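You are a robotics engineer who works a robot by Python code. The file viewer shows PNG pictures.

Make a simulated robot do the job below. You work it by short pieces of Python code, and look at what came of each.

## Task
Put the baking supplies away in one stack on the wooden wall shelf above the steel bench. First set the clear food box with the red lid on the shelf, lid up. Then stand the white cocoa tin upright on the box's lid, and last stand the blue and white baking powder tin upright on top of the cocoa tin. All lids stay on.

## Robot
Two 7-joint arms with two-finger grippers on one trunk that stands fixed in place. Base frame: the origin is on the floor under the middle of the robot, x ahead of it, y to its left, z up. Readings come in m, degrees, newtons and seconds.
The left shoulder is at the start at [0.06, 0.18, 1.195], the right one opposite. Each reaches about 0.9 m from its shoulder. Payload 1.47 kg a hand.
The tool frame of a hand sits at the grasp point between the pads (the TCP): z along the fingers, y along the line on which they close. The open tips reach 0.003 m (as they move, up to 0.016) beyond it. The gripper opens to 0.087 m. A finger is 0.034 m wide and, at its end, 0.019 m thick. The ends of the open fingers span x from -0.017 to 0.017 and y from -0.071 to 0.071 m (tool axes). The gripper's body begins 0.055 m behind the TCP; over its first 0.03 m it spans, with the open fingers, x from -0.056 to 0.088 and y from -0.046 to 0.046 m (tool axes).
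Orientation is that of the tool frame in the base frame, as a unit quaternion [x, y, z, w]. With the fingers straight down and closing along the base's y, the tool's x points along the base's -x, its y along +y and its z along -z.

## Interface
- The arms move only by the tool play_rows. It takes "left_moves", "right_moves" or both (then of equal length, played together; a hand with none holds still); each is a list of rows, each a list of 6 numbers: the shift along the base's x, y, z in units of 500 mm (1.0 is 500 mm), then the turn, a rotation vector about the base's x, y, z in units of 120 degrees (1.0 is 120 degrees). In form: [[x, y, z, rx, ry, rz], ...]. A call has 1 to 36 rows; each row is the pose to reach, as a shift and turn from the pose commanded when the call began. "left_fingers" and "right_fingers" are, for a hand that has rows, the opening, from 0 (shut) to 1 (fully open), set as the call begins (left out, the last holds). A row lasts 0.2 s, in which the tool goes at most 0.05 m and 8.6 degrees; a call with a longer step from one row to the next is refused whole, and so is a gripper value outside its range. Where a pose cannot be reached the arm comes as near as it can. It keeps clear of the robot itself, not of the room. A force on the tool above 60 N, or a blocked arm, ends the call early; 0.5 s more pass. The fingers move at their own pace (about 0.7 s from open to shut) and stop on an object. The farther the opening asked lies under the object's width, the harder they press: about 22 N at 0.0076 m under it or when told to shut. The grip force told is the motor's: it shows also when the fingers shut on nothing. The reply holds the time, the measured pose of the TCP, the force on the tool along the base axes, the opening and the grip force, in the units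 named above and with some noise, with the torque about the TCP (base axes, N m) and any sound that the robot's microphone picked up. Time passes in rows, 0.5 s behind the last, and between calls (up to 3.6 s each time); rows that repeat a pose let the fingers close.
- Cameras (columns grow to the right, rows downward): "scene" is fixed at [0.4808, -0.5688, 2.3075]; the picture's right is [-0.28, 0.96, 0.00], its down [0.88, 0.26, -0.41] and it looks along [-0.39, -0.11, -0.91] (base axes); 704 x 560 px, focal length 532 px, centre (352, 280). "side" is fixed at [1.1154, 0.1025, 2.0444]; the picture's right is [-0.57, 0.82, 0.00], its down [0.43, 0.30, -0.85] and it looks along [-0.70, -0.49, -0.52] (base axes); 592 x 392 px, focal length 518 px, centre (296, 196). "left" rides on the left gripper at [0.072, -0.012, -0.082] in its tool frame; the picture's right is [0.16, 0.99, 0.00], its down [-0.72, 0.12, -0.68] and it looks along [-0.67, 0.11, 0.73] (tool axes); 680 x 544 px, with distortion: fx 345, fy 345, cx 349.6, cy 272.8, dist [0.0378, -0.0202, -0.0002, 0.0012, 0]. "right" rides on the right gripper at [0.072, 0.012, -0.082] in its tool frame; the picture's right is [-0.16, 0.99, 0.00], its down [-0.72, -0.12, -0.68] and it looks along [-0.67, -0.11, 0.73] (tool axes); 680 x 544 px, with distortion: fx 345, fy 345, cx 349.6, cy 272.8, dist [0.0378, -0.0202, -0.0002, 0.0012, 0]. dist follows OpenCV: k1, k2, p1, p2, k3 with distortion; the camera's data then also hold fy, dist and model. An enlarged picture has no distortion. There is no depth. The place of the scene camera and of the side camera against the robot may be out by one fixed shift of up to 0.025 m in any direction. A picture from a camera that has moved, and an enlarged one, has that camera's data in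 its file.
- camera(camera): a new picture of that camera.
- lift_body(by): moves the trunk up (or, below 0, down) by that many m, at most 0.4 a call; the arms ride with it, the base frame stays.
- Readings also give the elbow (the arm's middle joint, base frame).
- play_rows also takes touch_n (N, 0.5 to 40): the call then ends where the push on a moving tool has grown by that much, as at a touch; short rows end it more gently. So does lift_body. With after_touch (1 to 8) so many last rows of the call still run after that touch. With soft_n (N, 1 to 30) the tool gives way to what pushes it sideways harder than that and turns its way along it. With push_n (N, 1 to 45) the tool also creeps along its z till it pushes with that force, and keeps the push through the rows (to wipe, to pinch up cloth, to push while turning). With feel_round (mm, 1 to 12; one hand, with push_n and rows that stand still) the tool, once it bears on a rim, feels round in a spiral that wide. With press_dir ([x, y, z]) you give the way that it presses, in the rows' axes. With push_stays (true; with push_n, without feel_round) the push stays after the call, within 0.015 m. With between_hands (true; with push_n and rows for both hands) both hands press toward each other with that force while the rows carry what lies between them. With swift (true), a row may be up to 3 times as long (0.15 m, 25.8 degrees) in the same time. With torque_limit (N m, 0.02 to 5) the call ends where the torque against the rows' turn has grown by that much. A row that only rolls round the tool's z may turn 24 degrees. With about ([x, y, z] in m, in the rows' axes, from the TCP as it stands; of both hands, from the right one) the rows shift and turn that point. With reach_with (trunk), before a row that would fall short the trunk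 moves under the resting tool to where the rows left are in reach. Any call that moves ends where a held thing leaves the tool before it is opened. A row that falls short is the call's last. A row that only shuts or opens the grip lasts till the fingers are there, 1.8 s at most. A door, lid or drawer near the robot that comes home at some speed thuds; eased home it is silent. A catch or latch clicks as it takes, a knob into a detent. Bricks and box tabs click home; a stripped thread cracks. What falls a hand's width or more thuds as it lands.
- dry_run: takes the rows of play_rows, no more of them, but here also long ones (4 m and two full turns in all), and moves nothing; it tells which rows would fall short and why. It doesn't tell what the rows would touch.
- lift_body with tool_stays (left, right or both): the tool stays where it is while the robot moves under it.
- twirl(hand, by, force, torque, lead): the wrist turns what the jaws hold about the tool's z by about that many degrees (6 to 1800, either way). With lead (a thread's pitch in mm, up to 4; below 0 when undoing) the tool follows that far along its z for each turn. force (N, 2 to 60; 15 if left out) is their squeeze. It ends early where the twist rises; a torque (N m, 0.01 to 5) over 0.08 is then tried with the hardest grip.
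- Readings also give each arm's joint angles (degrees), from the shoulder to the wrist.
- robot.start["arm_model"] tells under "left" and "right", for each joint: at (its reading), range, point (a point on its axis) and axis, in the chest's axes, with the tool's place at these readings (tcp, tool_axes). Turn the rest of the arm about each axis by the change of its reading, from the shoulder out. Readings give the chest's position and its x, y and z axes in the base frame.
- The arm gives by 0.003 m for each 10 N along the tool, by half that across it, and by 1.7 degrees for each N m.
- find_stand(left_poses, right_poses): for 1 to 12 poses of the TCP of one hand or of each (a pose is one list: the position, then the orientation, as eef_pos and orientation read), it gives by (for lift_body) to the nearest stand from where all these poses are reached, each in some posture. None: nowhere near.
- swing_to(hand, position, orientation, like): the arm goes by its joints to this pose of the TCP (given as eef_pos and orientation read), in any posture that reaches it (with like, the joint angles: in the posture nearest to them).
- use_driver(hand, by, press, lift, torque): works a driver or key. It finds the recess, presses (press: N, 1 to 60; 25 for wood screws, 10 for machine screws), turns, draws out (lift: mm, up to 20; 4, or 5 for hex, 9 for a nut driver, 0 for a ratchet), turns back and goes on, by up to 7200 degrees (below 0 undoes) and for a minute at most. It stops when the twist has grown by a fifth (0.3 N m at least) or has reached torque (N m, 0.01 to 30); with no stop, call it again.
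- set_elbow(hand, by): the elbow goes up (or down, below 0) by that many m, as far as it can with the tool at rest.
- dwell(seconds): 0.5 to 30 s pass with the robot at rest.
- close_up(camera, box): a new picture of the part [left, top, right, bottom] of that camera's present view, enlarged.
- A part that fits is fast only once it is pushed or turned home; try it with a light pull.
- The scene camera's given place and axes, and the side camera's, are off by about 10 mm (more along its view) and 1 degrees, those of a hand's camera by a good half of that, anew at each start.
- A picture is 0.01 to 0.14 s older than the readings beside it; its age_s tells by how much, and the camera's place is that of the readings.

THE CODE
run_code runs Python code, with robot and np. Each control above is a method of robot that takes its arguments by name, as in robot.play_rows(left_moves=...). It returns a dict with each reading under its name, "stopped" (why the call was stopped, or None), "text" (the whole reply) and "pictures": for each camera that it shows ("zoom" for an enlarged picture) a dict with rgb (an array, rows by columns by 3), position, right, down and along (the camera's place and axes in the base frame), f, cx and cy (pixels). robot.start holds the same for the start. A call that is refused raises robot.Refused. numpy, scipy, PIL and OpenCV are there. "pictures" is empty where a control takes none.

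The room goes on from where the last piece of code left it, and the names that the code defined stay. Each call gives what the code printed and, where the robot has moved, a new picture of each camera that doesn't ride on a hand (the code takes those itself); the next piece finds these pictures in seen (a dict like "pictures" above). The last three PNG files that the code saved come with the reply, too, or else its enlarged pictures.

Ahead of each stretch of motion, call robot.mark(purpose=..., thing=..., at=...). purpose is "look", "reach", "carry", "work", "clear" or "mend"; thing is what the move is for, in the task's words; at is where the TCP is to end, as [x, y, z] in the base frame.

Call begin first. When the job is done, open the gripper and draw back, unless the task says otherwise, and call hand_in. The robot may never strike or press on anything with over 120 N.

Request:
begin()

```text
The code runs in /workdir/runs/start0.
clock: 0.0
left_eef_pos: [0.3164, -0.0579, 1.5291]
left_orientation: [0.0, 1.0, 0.0, 0.0]
left_ft_force: [-0.9, -0.3, 0.4]
left_moment: [-0.01, -0.02, -0.02]
left_opening: 0.0868
left_grip_force: 0.1
left_joint angles: [-68.3, 18.8, -15.9, 64.3, -7.6, 113.5, 50.3]
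left_elbow: [0.1274, 0.1667, 1.5544]
right_eef_pos: [0.2331, -0.3158, 1.5302]
right_orientation: [-0.001, 1.0, 0.0, 0.0]
right_ft_force: [-0.4, -0.3, -0.2]
right_moment: [-0.02, 0.0, -0.01]
right_opening: 0.0869
right_grip_force: 0.0
right_joint angles: [36.1, -26.2, 23.1, 83.6, -10.4, 115.2, -19.6]
right_elbow: [-0.0379, -0.2161, 1.5449]
trunk travel left (down, up): [-0.194, 0.036]
chest position: [0.0293, 0.0002, 1.1942]
chest axes: [[1.0, 0.0, 0.0], [0.0, 1.0, 0.0], [0.0, 0.0, 1.0]]
at 0 s; pictures: scene, side
```

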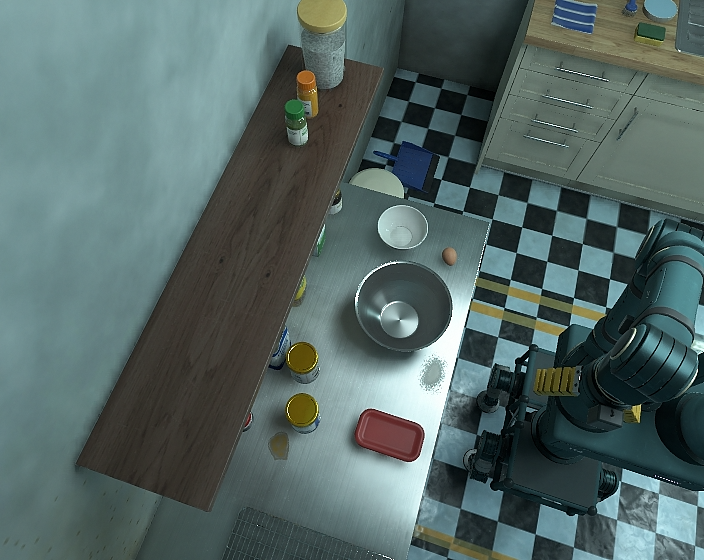

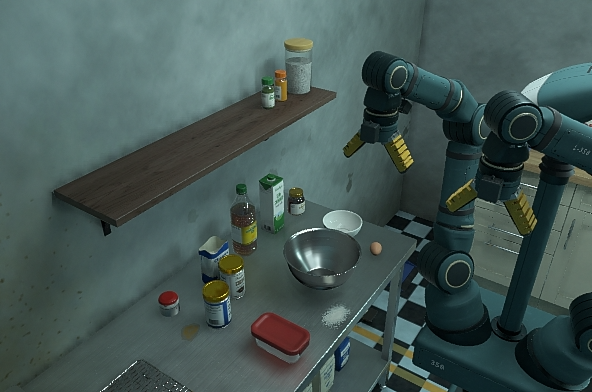

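```python
import numpy as np, json
from PIL import Image
print(robot.start.keys())
print(robot.start['arm_model'])
for k,v in robot.start['pictures'].items():
    print(k,{a:b for a,b in v.items() if a!='rgb'})
z1=robot.close_up(camera='side',box=[140,220,340,380])
z2=robot.close_up(camera='scene',box=[230,310,450,490])
for z in (z1,z2):
    print({a:b for a,b in z['pictures']['zoom'].items() if a!='rgb'}, z['pictures']['zoom']['rgb'].shape)
```

```text
dict_keys(['stopped', 'text', 'clock', 'left_eef_pos', 'left_orientation', 'left_ft_force', 'left_moment', 'left_opening', 'left_grip_force', 'left_joint angles', 'left_elbow', 'right_eef_pos', 'right_orientation', 'right_ft_force', 'right_moment', 'right_opening', 'right_grip_force', 'right_joint angles', 'right_elbow', 'trunk travel left (down, up)', 'chest position', 'chest axes', 'pictures', 'arm_model'])
{'left': {'at': [-68.25, 18.76, -15.93, 64.26, -7.65, 113.49, 50.34], 'range': [[-129.0, 129.0], [-84.0, 118.0], [-147.0, 147.0], [2.0, 147.0], [-164.0, 164.0], [-115.0, 115.0], [-172.0, 172.0]], 'point': [[0.03, 0.1229, -0.1556], [0.03, 0.1797, 0.0], [0.043, 0.1845, 0.1083], [0.0956, 0.1655, 0.3597], [0.1529, 0.1042, 0.4367], [0.2867, -0.057, 0.5279], [0.2867, -0.0571, 0.4579]], 'axis': [[0.0, 0.3429, 0.9394], [0.9288, 0.3481, -0.1271], [-0.1192, -0.0441, -0.9919], [0.7968, 0.5918, -0.122], [-0.5853, 0.7059, -0.3989], [0.7698, 0.6383, 0.0], [-0.0002, 0.0003, 1.0]], 'slides': [False, False, False, False, False, False, False], 'tcp': [0.2867, -0.0571, 0.3355], 'tool_axes': [[-1.0, 0.0, -0.0002], [0.0, 1.0, -0.0003], [0.0002, -0.0003, -1.0]]}, 'right': {'at': [36.08, -26.24, 23.12, 83.64, -10.39, 115.16, -19.57], 'range': [[-129.0, 129.0], [-84.0, 118.0], [-147.0, 147.0], [2.0, 147.0], [-164.0, 164.0], [-115.0, 115.0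], [-172.0, 172.0]], 'point': [[0.03, -0.1229, -0.1556], [0.03, -0.1797, 0.0], [-0.009, -0.1866, 0.1018], [-0.0663, -0.2138, 0.3514], [0.0083, -0.2475, 0.4305], [0.2031, -0.3167, 0.5277], [0.2032, -0.3167, 0.4577]], 'axis': [[0.0, 0.3429, -0.9394], [0.589, 0.7591, 0.2771], [-0.3573, -0.063, 0.9319], [0.2571, 0.9525, 0.163], [0.8528, -0.303, 0.4254], [0.3349, 0.9423, -0.0002], [0.0001, -0.0003, -1.0]], 'slides': [False, False, False, False, False, False, False], 'tcp': [0.2032, -0.3168, 0.3353], 'tool_axes': [[-1.0, -0.0002, -0.0001], [-0.0002, 1.0, -0.0003], [0.0001, -0.0003, -1.0]]}}
scene {'position': array([ 0.4808, -0.5688,  2.3075]), 'right': array([-0.2809,  0.9597,  0.    ]), 'down': array([ 0.876 ,  0.2564, -0.4085]), 'along': array([-0.3921, -0.1147, -0.9127]), 'f': 532.5, 'cx': 352.0, 'cy': 280.0, 'age_s': 0.021}
right {'position': array([ 0.1616, -0.3066,  1.6118]), 'right': array([0.157 , 0.9876, 0.0014]), 'down': array([ 0.7235, -0.1161,  0.6804]), 'along': array([ 0.6722, -0.1058, -0.7328]), 'f': 345.0, 'cx': 349.6, 'cy': 272.8, 'fy': 345.0, 'dist': array([ 0.0378, -0.0202, -0.0002,  0.0012,  0.    ]), 'model': 'radial', 'age_s': 0.035}
left {'position': array([ 0.2435, -0.0698,  1.612 ]), 'right': array([-1.588e-01,  9.873e-01, -3.000e-04]), 'down': array([0.7237, 0.1166, 0.6802]), 'along': array([ 0.6716,  0.1079, -0.733 ]), 'f': 345.0, 'cx': 349.6, 'cy': 272.8, 'fy': 345.0, 'dist': array([ 0.0378, -0.0202, -0.0002,  0.0012,  0.    ]), 'model': 'radial', 'age_s': 0.041}
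side {'position': array([1.1154, 0.1025, 2.0444]), 'right': array([-0.5713,  0.8207,  0.    ]), 'down': array([ 0.4307,  0.2998, -0.8513]), 'along': array([-0.6987, -0.4863, -0.5248]), 'f': 517.9, 'cx': 296.0, 'cy': 196.0, 'age_s': 0.022}
{'position': array([1.1154, 0.1025, 2.0444]), 'right': array([-0.5713,  0.8207,  0.    ]), 'down': array([ 0.4307,  0.2998, -0.8513]), 'along': array([-0.6987, -0.4863, -0.5248]), 'f': 1268.8, 'cx': 433.2, 'cy': -58.8, 'age_s': 0.022} (392, 592, 3)
{'position': array([ 0.4808, -0.5688,  2.3075]), 'right': array([-0.2809,  0.9597,  0.    ]), 'down': array([ 0.876 ,  0.2564, -0.4085]), 'along': array([-0.3921, -0.1147, -0.9127]), 'f': 1656.7, 'cx': 389.3, 'cy': -93.3, 'age_s': 0.021} (560, 704, 3)
at 0 s; pictures: 002_zoom.png, 003_zoom.png
```

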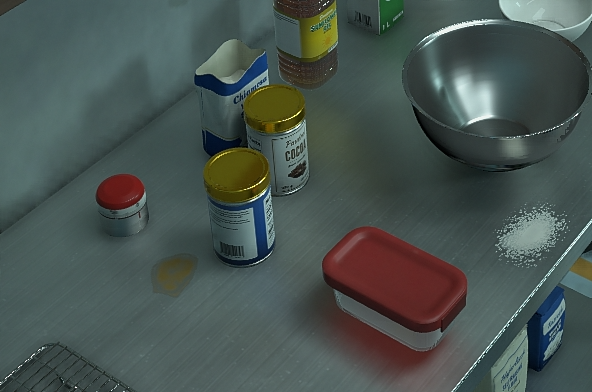

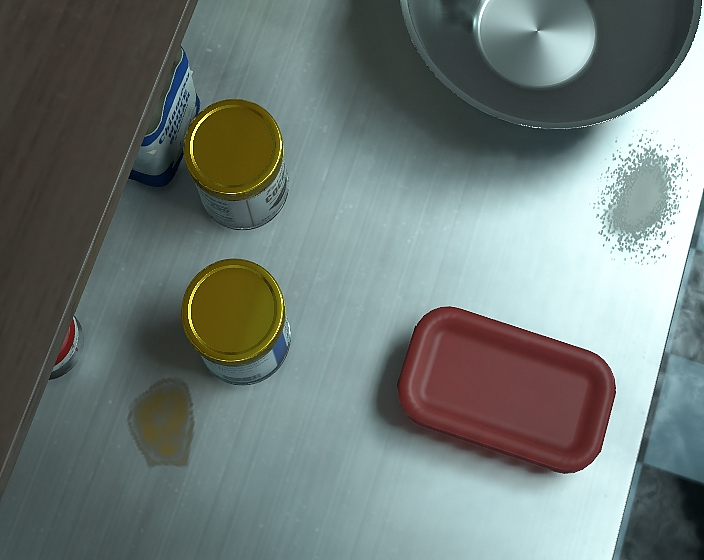

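```python
import cv2
from scipy.spatial.transform import Rotation as R
def ray(p,u,v):
    if 'dist' in p and p.get('dist') is not None:
        K=np.array([[p['f'],0,p['cx']],[0,p.get('fy',p['f']),p['cy']],[0,0,1]])
        x,y=cv2.undistortPoints(np.array([[[u,v]]],float),K,np.array(p['dist']))[0,0]
    else:
        x=(u-p['cx'])/p['f'];y=(v-p['cy'])/p['f']
    d=np.array(p['along'])+x*np.array(p['right'])+y*np.array(p['down'])
    return np.array(p['position']),d/np.linalg.norm(d)
def tri(*rs):
    A=np.zeros((3,3));b=np.zeros(3)
    for o,d in rs:
        M=np.eye(3)-np.outer(d,d);A+=M;b+=M@o
    X=np.linalg.solve(A,b)
    return X,[np.linalg.norm(np.cross(X-o,d)) for o,d in rs]
def onz(p,u,v,z):
    o,d=ray(p,u,v);return o+d*(z-o[2])/d[2]
def proj(p,X):
    X=np.atleast_2d(X)-p['position']
    x=X@p['right']/(X@p['along']);y=X@p['down']/(X@p['along'])
    if p.get('dist') is not None:
        k1,k2,p1,p2,k3=p['dist'];r2=x*x+y*y
        f=1+k1*r2+k2*r2**2+k3*r2**3
        x,y=x*f+2*p1*x*y+p2*(r2+2*x*x),y*f+p1*(r2+2*y*y)+2*p2*x*y
    return np.c_[p['cx']+p['f']*x,p['cy']+p.get('fy',p['f'])*y]
def zoom(cam,box):
    return robot.close_up(camera=cam,box=box)['pictures']['zoom']
def save(p,name,scale=1):
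    im=Image.fromarray(p['rgb'] if isinstance(p,dict) else p)
    if scale!=1: im=im.resize((int(im.width*scale),int(im.height*scale)),Image.LANCZOS)
    im.save(name)
np.set_printoptions(precision=4,suppress=True)
S0=robot.start['pictures']
zb_side=zoom('side',[235,298,335,366]); zb_scene=zoom('scene',[332,388,450,482])
save(zb_side,'a.png',1.5);save(zb_scene,'b.png',1.5); save(S0['right'],'c.png')
```

```text
at 0 s; pictures: a.png, b.png, c.png
```

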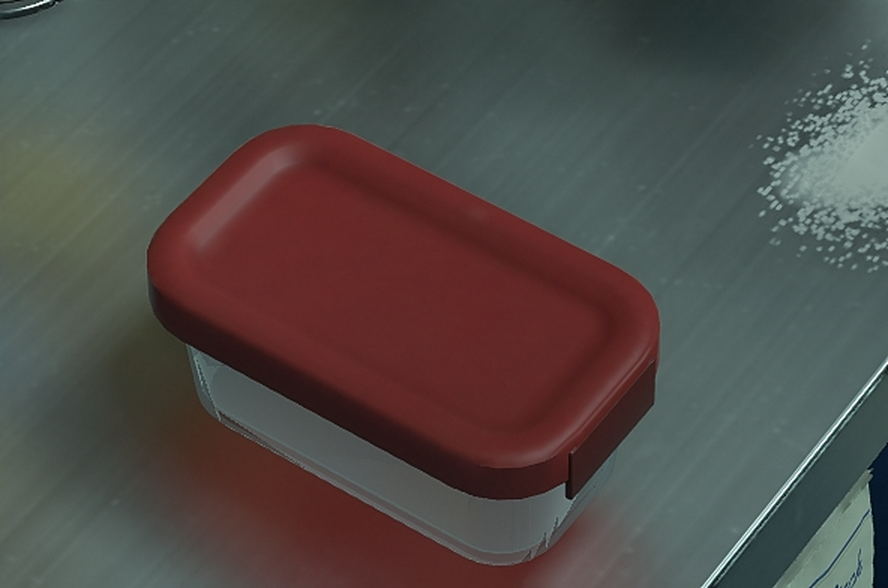

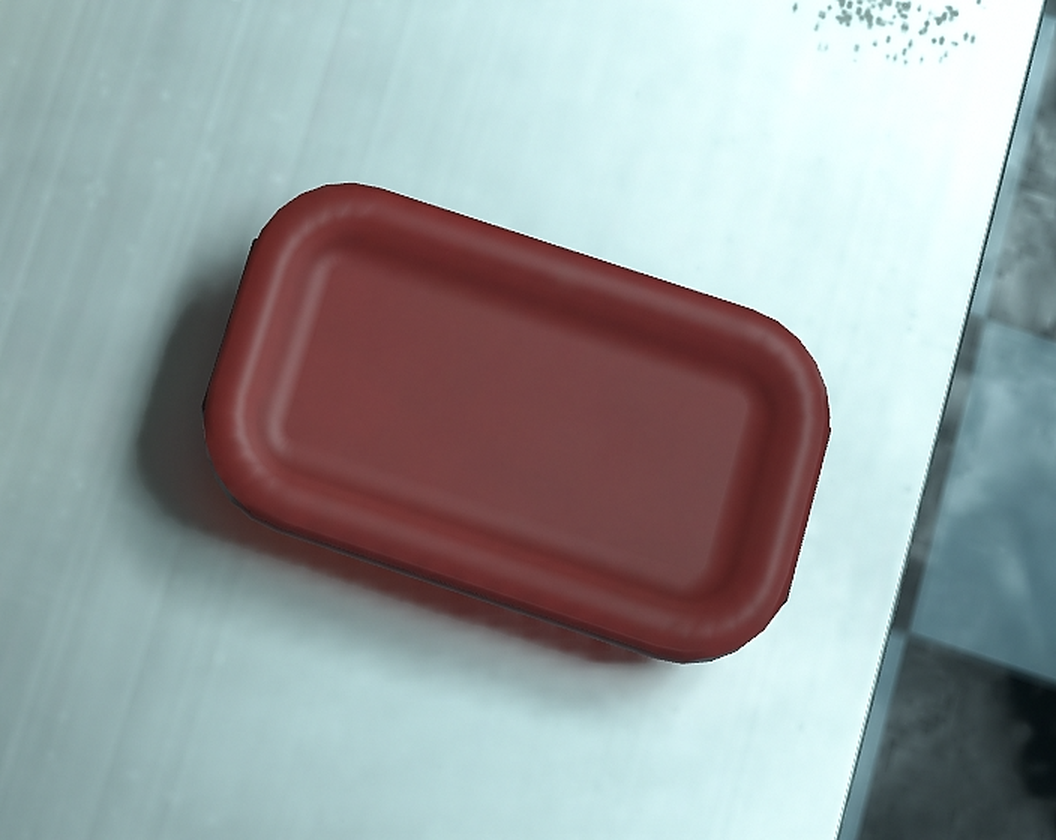

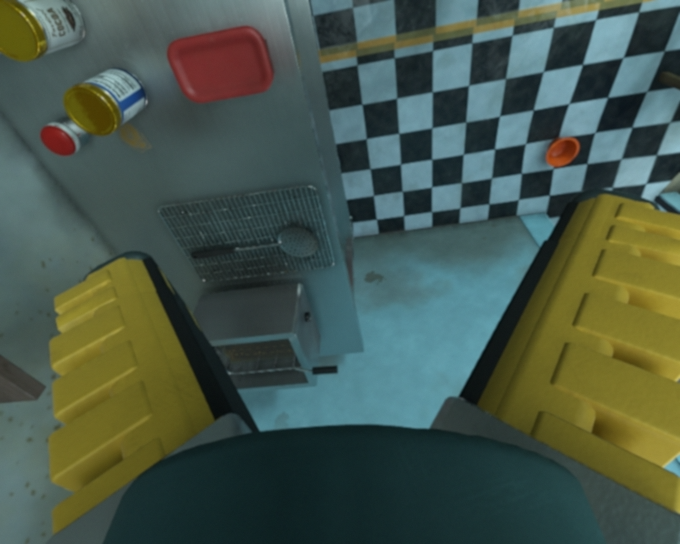

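```python
zt_side=zoom('side',[165,245,295,333]); zt_scene=zoom('scene',[244,336,370,438])
zr=zoom('right',[0,0,300,180])
print({a:b for a,b in zr.items() if a!='rgb'})
save(zt_side,'a.png',1.5);save(zt_scene,'b.png',1.5); save(zr,'c.png',1.5)
```

```text
{'position': array([ 0.1616, -0.3066,  1.6118]), 'right': array([0.157 , 0.9876, 0.0014]), 'down': array([ 0.7235, -0.1161,  0.6804]), 'along': array([ 0.6722, -0.1058, -0.7328]), 'f': 784.0, 'cx': 791.4, 'cy': 639.2, 'age_s': 0.035}
at 0 s; pictures: a.png, b.png, c.png
```

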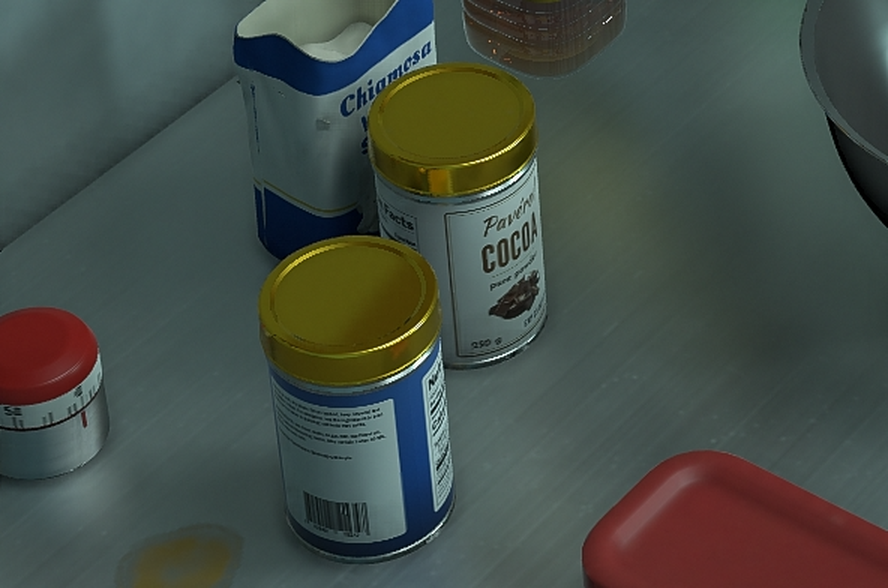

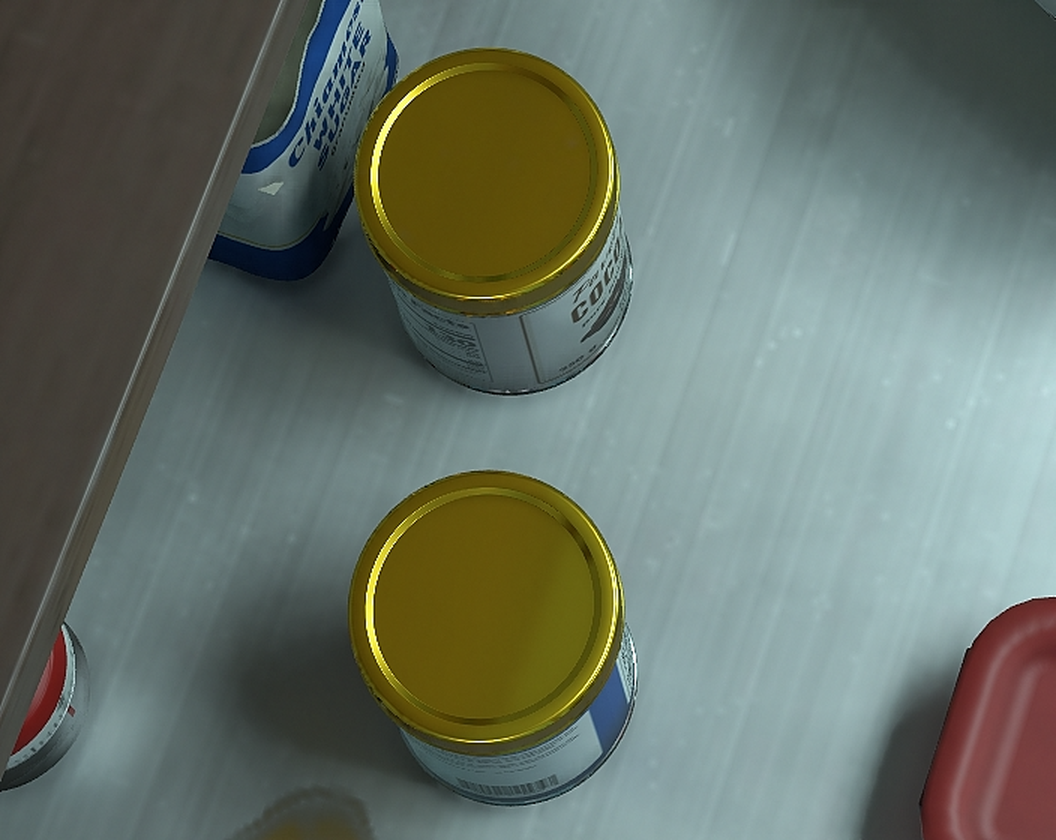

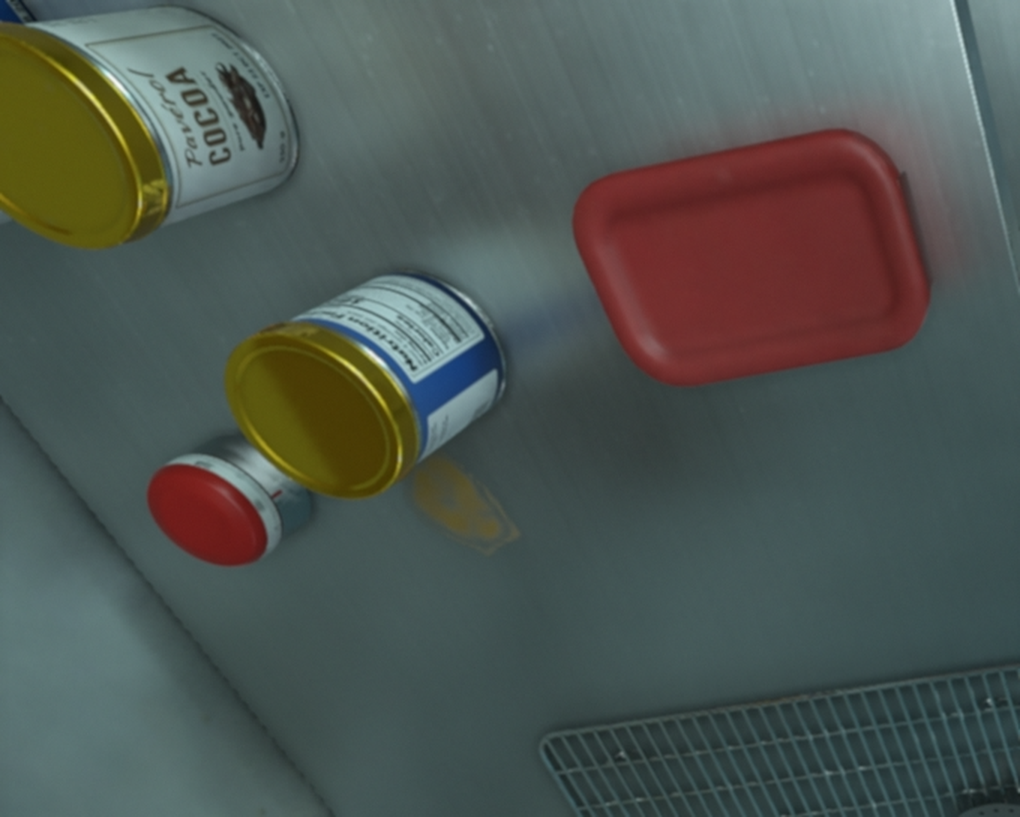

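```python
s=1/1.5
def T(*a):
    return tri(*[ray(p,u*k,v*k) for p,u,v,k in a])
print('cocoa',T((zt_side,453,115,s),(zt_scene,486,172,s)))
print('bp',T((zt_side,350,295,s),(zt_scene,485,606,s)))
print('bp3',T((zt_side,350,295,s),(zt_scene,485,606,s),(zr,315,417,s)))
print('bp side r',T((zt_side,350,295,s),(zr,315,417,s)))
print('bp scene r',T((zt_scene,485,606,s),(zr,315,417,s)))
print('box',T((zb_side,405,290,s),(zb_scene,517,417,s)))
print('box3',T((zb_side,405,290,s),(zb_scene,517,417,s),(zr,752,258,s)))
sc,sd=S0['scene'],S0['side']
print('shelf near front',T((sd,117,221,1),(sc,209,508,1)))
print('shelf near back',T((sd,53,191,1),(sc,78,463,1)))
print('shelf far front',T((sd,336,93,1),(sc,382,67,1)))
print('bench far front',T((sd,416,240,1),(sc,490,222,1)))
print('egg',T((sd,376,248,1),(sc,449,256,1)))
zs1=zoom('side',[40,160,160,245]); zs2=zoom('scene',[65,410,235,530]); zs3=zoom('side',[240,25,440,190])
save(zs1,'a.png',1.5);save(zs2,'b.png',1.5); save(zs3,'c.png',1.5)
```

```text
cocoa (array([ 0.1647, -0.8005,  0.9989]), [np.float64(0.008154589639225867), np.float64(0.008154589639226014)])
bp (array([ 0.2877, -0.7577,  0.997 ]), [np.float64(0.005817315004345177), np.float64(0.005817315004345001)])
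bp3 (array([ 0.2898, -0.7575,  1.0031]), [np.float64(0.005755525828911563), np.float64(0.0071195203872654765), np.float64(0.004211503083915419)])
bp side r (array([ 0.2916, -0.764 ,  0.9976]), [np.float64(0.002257885995111126), np.float64(0.002257885995111258)])
bp scene r (array([ 0.2871, -0.7504,  1.0198]), [np.float64(0.00027758509144547674), np.float64(0.00027758509144560283)])
box (array([ 0.274 , -0.5338,  0.9414]), [np.float64(0.002654380407035213), np.float64(0.0026543804070353542)])
box3 (array([ 0.2716, -0.5374,  0.9401]), [np.float64(0.0027726274919442923), np.float64(0.0055261390828115564), np.float64(0.006405639403239074)])
shelf near front (array([ 0.5354, -0.7999,  1.365 ]), [np.float64(0.005246726545313462), np.float64(0.005246726545313679)])
shelf near back (array([ 0.536 , -1.043 ,  1.3615]), [np.float64(0.009273680342833891), np.float64(0.009273680342833794)])
shelf far front (array([-0.4248, -0.7773,  1.3953]), [np.float64(0.01695087701833117), np.float64(0.016950877018331277)])
bench far front (array([-0.412 , -0.4069,  0.9075]), [np.float64(0.012450742758226567), np.float64(0.012450742758226434)])
egg (array([-0.2606, -0.4993,  0.9222]), [np.float64(0.007934270553833037), np.float64(0.00793427055383321)])
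at 0 s; pictures: a.png, b.png, c.png
```

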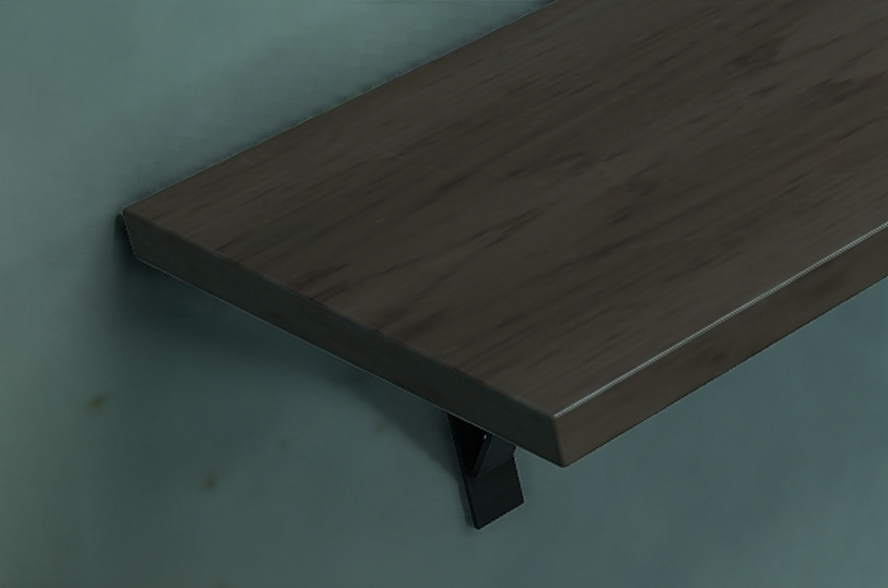

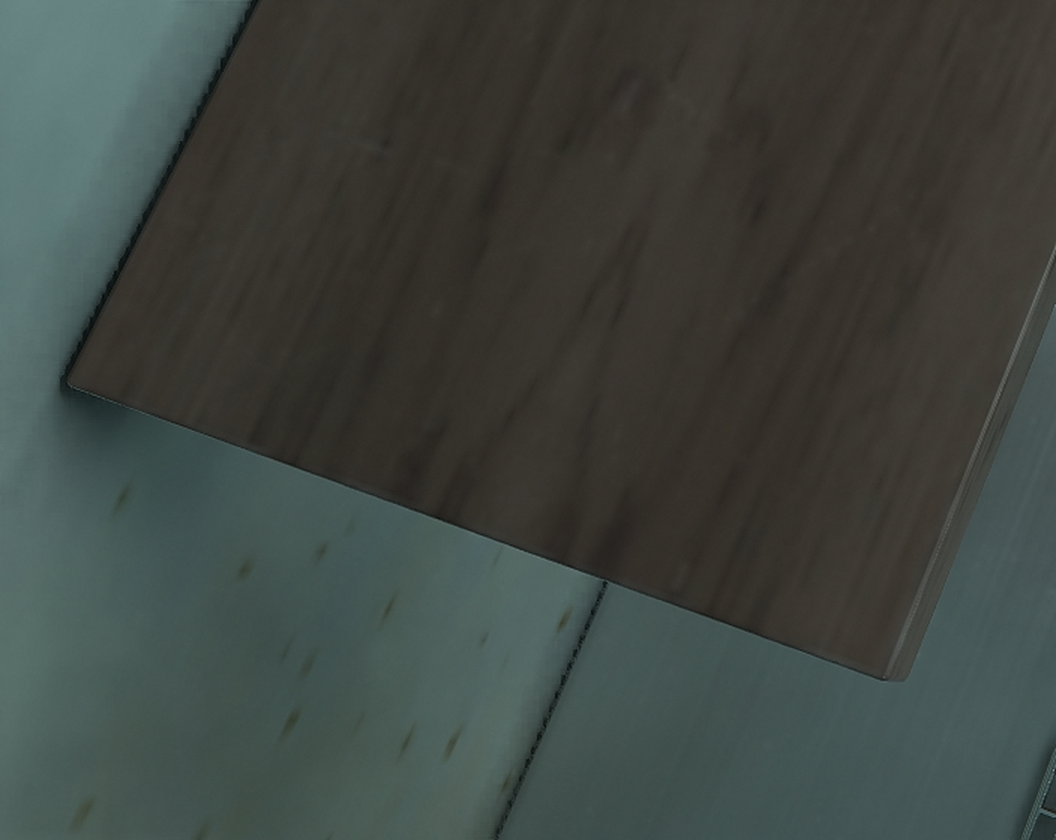

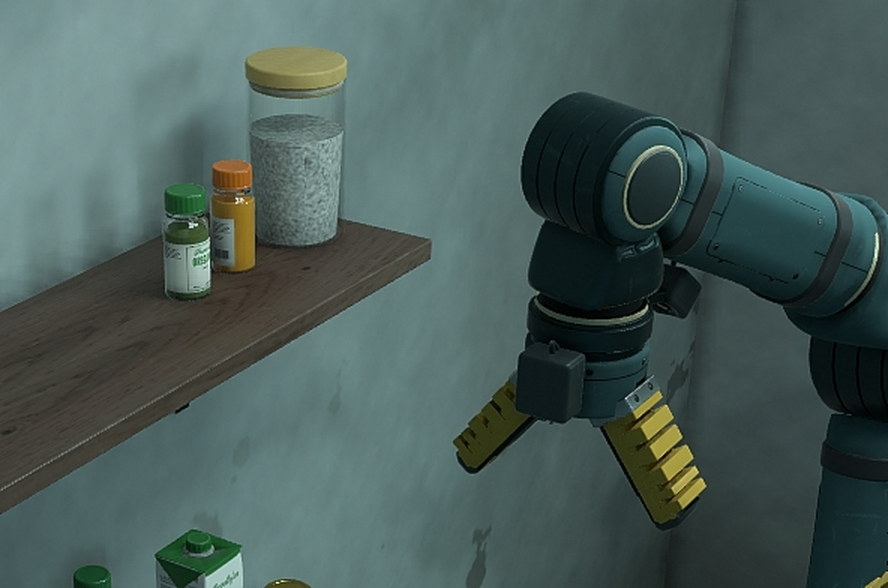

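```python
save(S0['left'],'a.png',1.5)
zg_side=zoom('side',[330,110,550,250]); zg_scene=zoom('scene',[510,320,680,455])
save(zg_side,'b.png',2);save(zg_scene,'c.png',1.5)
```

```text
at 0 s; pictures: a.png, b.png, c.png
```

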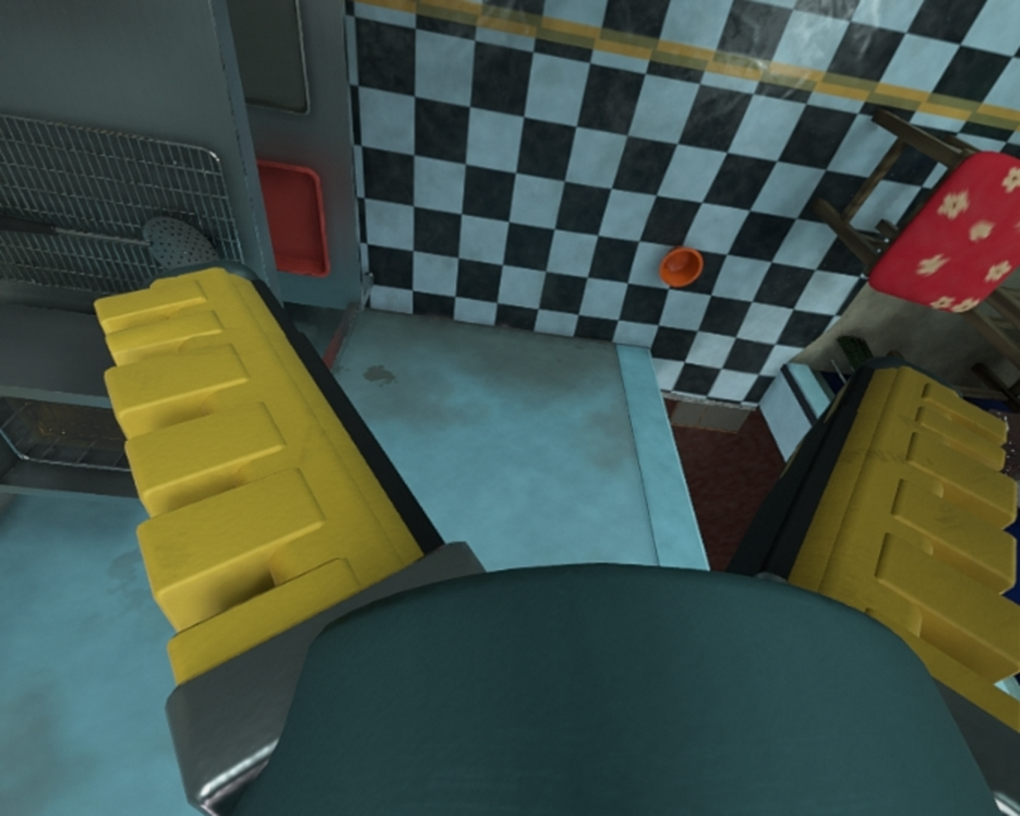

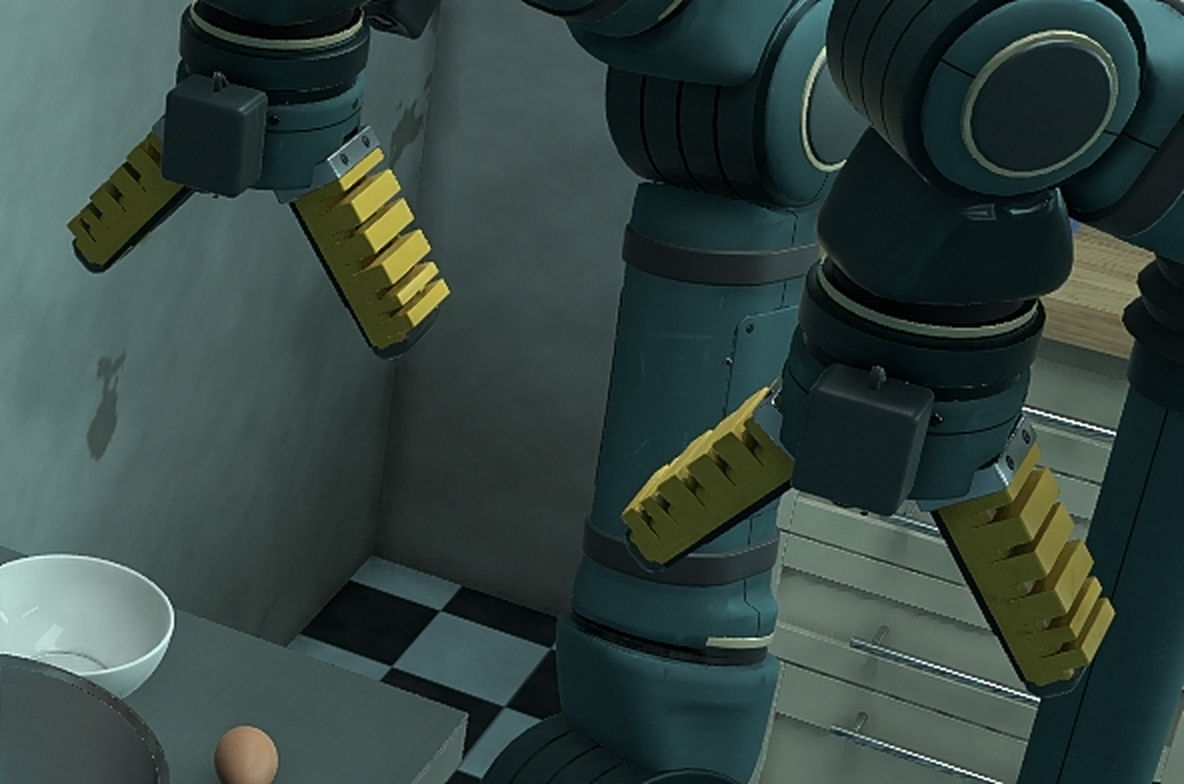

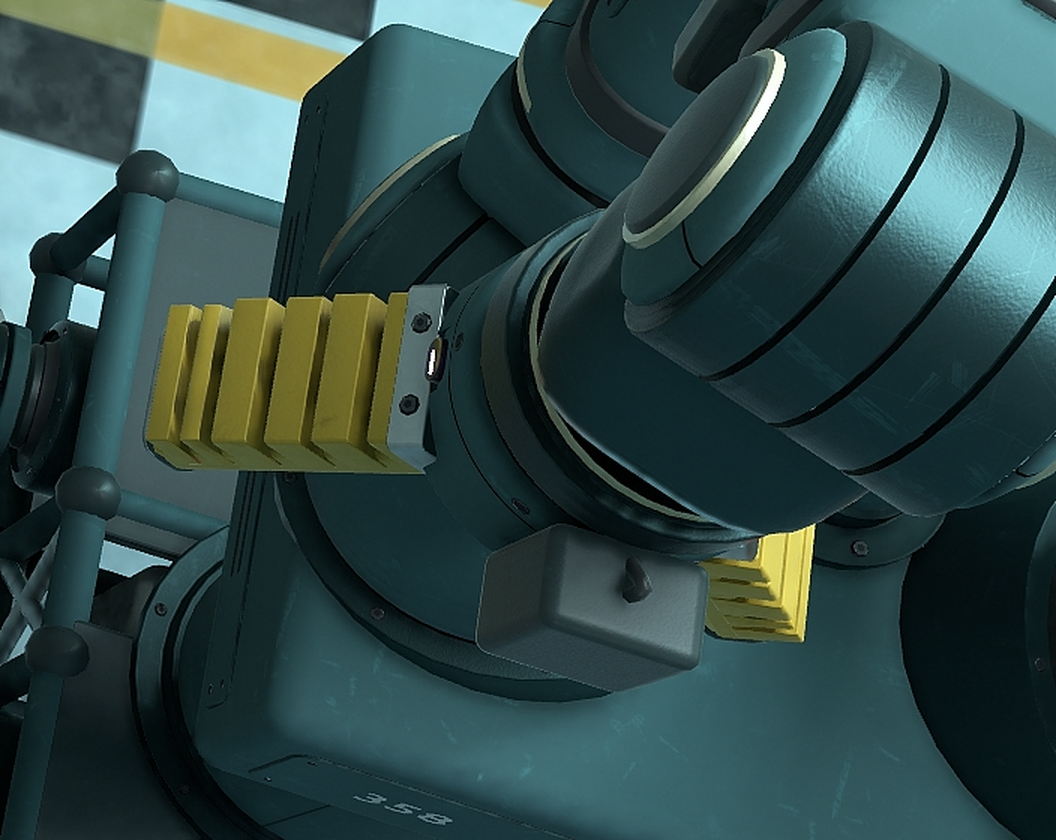

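```python
for z in (0.995,1.005,1.015):
    a=onz(zt_scene,349*s,608*s,z);b=onz(zt_scene,624*s,608*s,z); 
    c=onz(zt_scene,355*s,175*s,z);d=onz(zt_scene,620*s,175*s,z)
    print(z,np.linalg.norm(a-b),np.linalg.norm(c-d))
for z in (0.935,0.945):
    P=[onz(zb_scene,u*s,v*s,z) for u,v in [(390,189),(755,308),(830,430),(787,598),(650,655),(262,524),(203,402),(253,243)]]
    print(np.array(P))
print('shelf near front',T((zs1,555,416,s),(zs2,887,680,s)))
print('shelf near back',T((zs1,123,210,s),(zs2,67,384,s)))
def Rm(q): return R.from_quat(q).as_matrix()
st=robot.start
for h in ('right','left'):
    p=np.array(st[h+'_eef_pos']);M=Rm(st[h+'_orientation'])
    pts=[p+M@np.array(x) for x in [(0,0,0),(-.017,-.054,.003),(-.017,.054,.003),(.017,.054,.003),(-.017,-.071,-.007),(0.017,.071,-.007)]]
    print(h,proj(zg_side,pts)*2, proj(zg_scene,pts)*1.5)
```

```text
0.995 0.08130387372260446 0.08159867437769158
1.005 0.08068441563709894 0.08097697019195693
1.015 0.08006495755159332 0.08035526600622213
[[ 0.2203 -0.5825  0.935 ]
 [ 0.2234 -0.4748  0.935 ]
 [ 0.2499 -0.447   0.935 ]
 [ 0.297  -0.4481  0.935 ]
 [ 0.3221 -0.4807  0.935 ]
 [ 0.3188 -0.5923  0.935 ]
 [ 0.2918 -0.6172  0.935 ]
 [ 0.2458 -0.6158  0.935 ]]
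[[ 0.2222 -0.5824  0.945 ]
 [ 0.2252 -0.4755  0.945 ]
 [ 0.2516 -0.4478  0.945 ]
 [ 0.2983 -0.449   0.945 ]
 [ 0.3232 -0.4814  0.945 ]
 [ 0.32   -0.5922  0.945 ]
 [ 0.2932 -0.6168  0.945 ]
 [ 0.2475 -0.6154  0.945 ]]
shelf near front (array([ 0.5402, -0.7974,  1.371 ]), [np.float64(0.004212074416932294), np.float64(0.00421207441693239)])
shelf near back (array([ 0.5368, -1.0426,  1.3642]), [np.float64(0.006897174742982217), np.float64(0.00689717474298212)])
right [[228.1717 305.1098]
 [ 85.9781 291.8206]
 [334.2381 367.9911]
 [372.9366 332.4762]
 [ 50.1251 258.1441]
 [416.6036 321.6358]] [[347.4757 455.8842]
 [103.6067 463.9566]
 [567.9873 593.9011]
 [581.7006 453.2706]
 [ 43.812  434.5562]
 [674.3189 464.3957]]
left [[ 815.5315  621.0122]
 [ 635.0455  599.4704]
 [ 968.3398  710.5047]
 [ 998.308   658.6706]
 [ 590.3681  558.0962]
 [1060.6138  650.6249]] [[1495.9859 1160.4459]
 [1227.6306 1166.4629]
 [1751.8708 1320.978 ]
 [1745.1336 1154.9866]
 [1174.0575 1141.4696]
 [1863.9419 1178.1985]]
at 0 s; pictures: none, as the robot has not moved
```

```python
def ortho(p,z,x0,x1,y0,y1,res):
    xs=np.arange(x0,x1,res);ys=np.arange(y0,y1,res)
    X,Y=np.meshgrid(xs,ys,indexing='ij')
    P=np.c_[X.ravel(),Y.ravel(),np.full(X.size,z)]
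    uv=proj(p,P); 
    dd=(P-p['position']); cs=dd@p['along']/np.linalg.norm(dd,axis=1)
    uv[cs<0.5]=-1
    return cv2.remap(np.ascontiguousarray(p['rgb']),uv[:,0].reshape(X.shape).astype('f4'),uv[:,1].reshape(X.shape).astype('f4'),cv2.INTER_LINEAR)
ims=[ortho(S0[k],0,-2,2,-1.2,0.8,0.005) for k in ('scene','side','right','left')]
save(np.hstack(ims),'a.png')
```

```text
at 0 s; pictures: a.png
```

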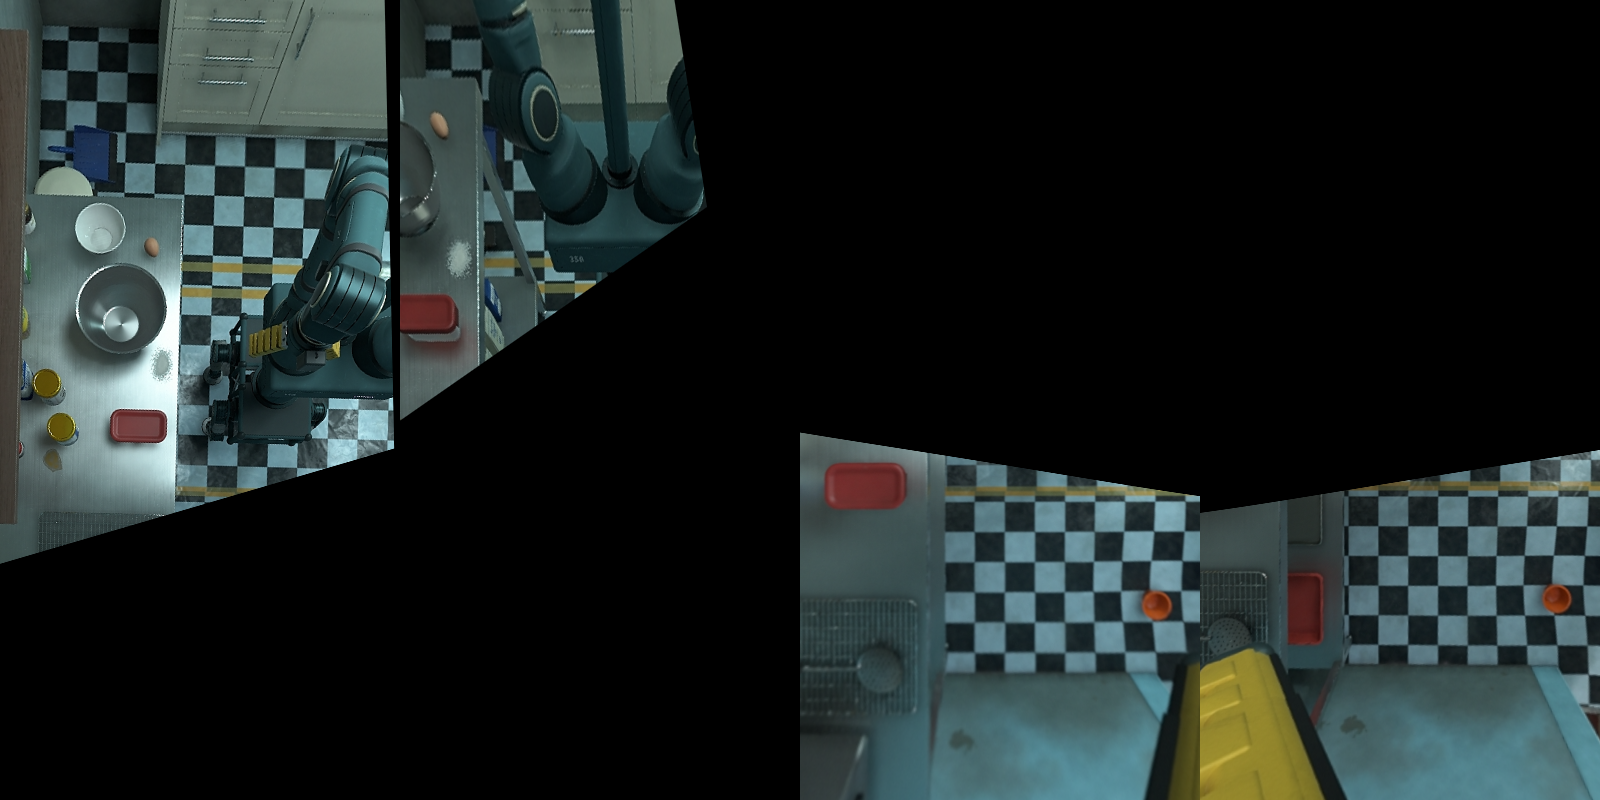

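```python
zgr=zoom('side',[328,112,428,178]); zgl=zoom('side',[442,172,542,238]); zfar=zoom('scene',[270,30,410,150])
save(zgr,'a.png',2);save(zgl,'b.png',2);save(zfar,'c.png',1.5)
```

```text
at 0 s; pictures: a.png, b.png, c.png
```

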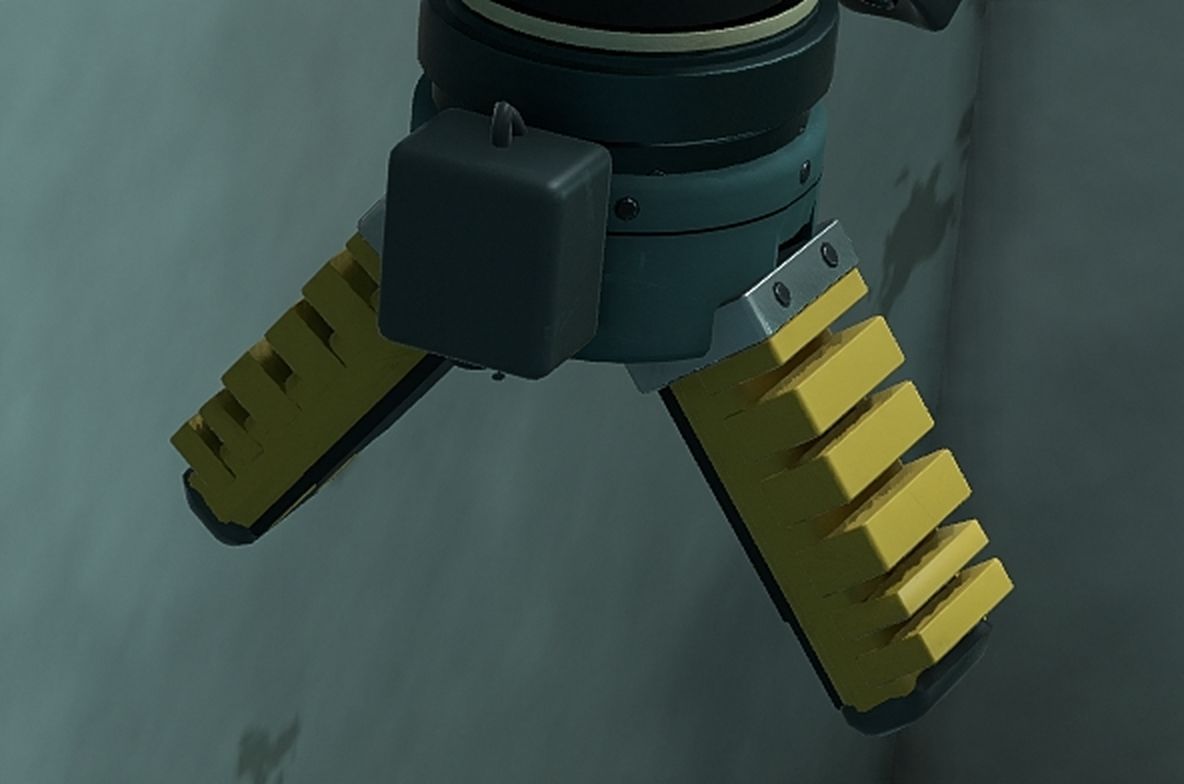

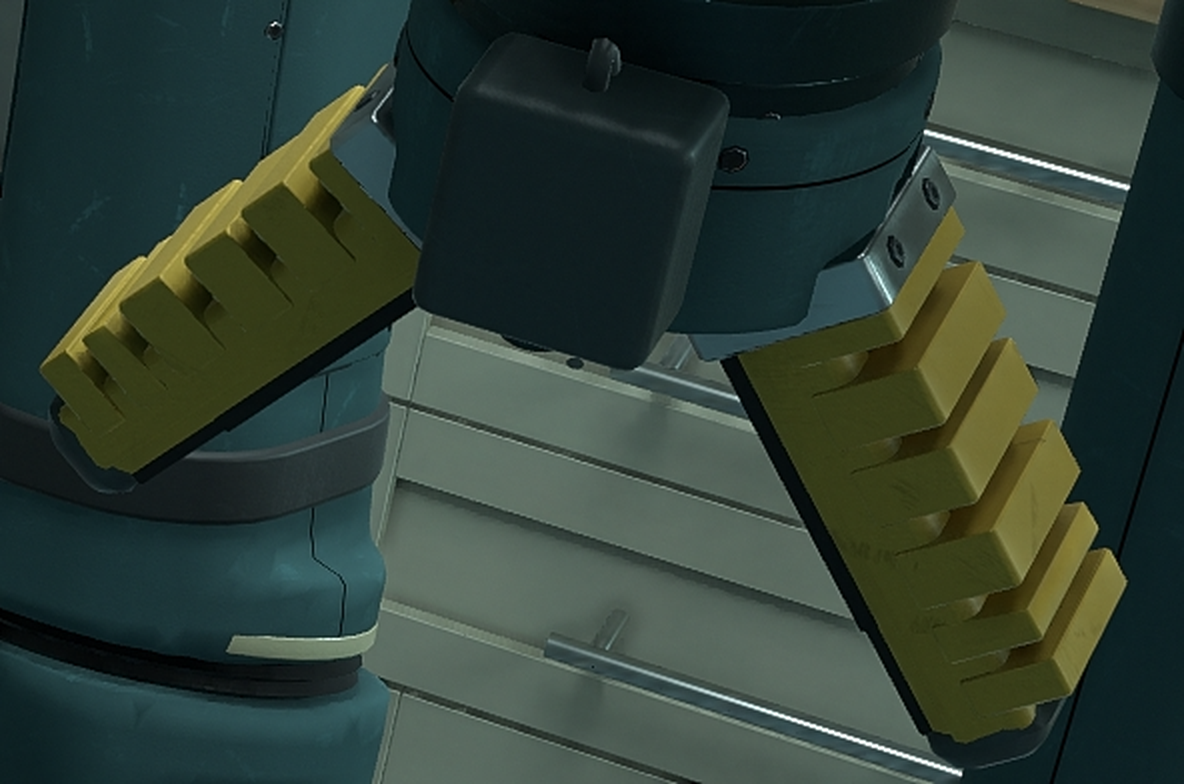

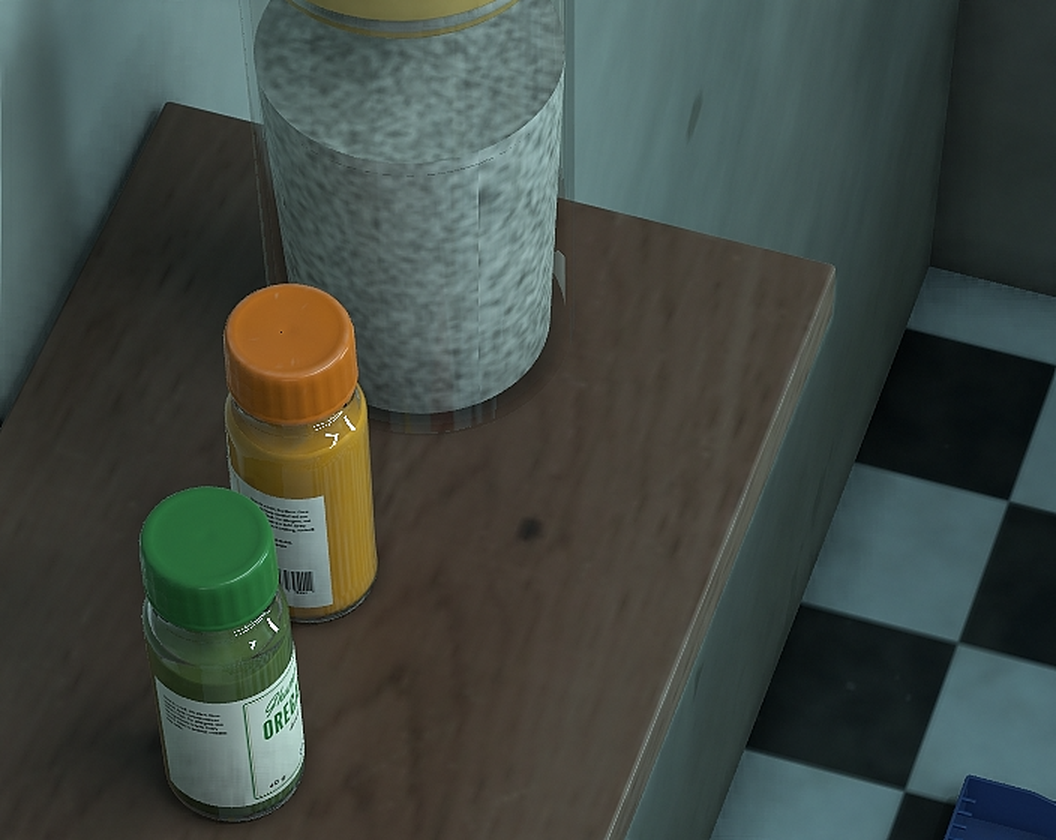

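```python
zbe=zoom('scene',[370,190,510,300]); zrk_sc=zoom('scene',[200,420,440,560]); zrk_sd=zoom('side',[80,280,330,392])
save(zbe,'a.png',1.5);save(zrk_sc,'b.png',1.5);save(zrk_sd,'c.png',2)
```

```text
at 0 s; pictures: a.png, b.png, c.png
```

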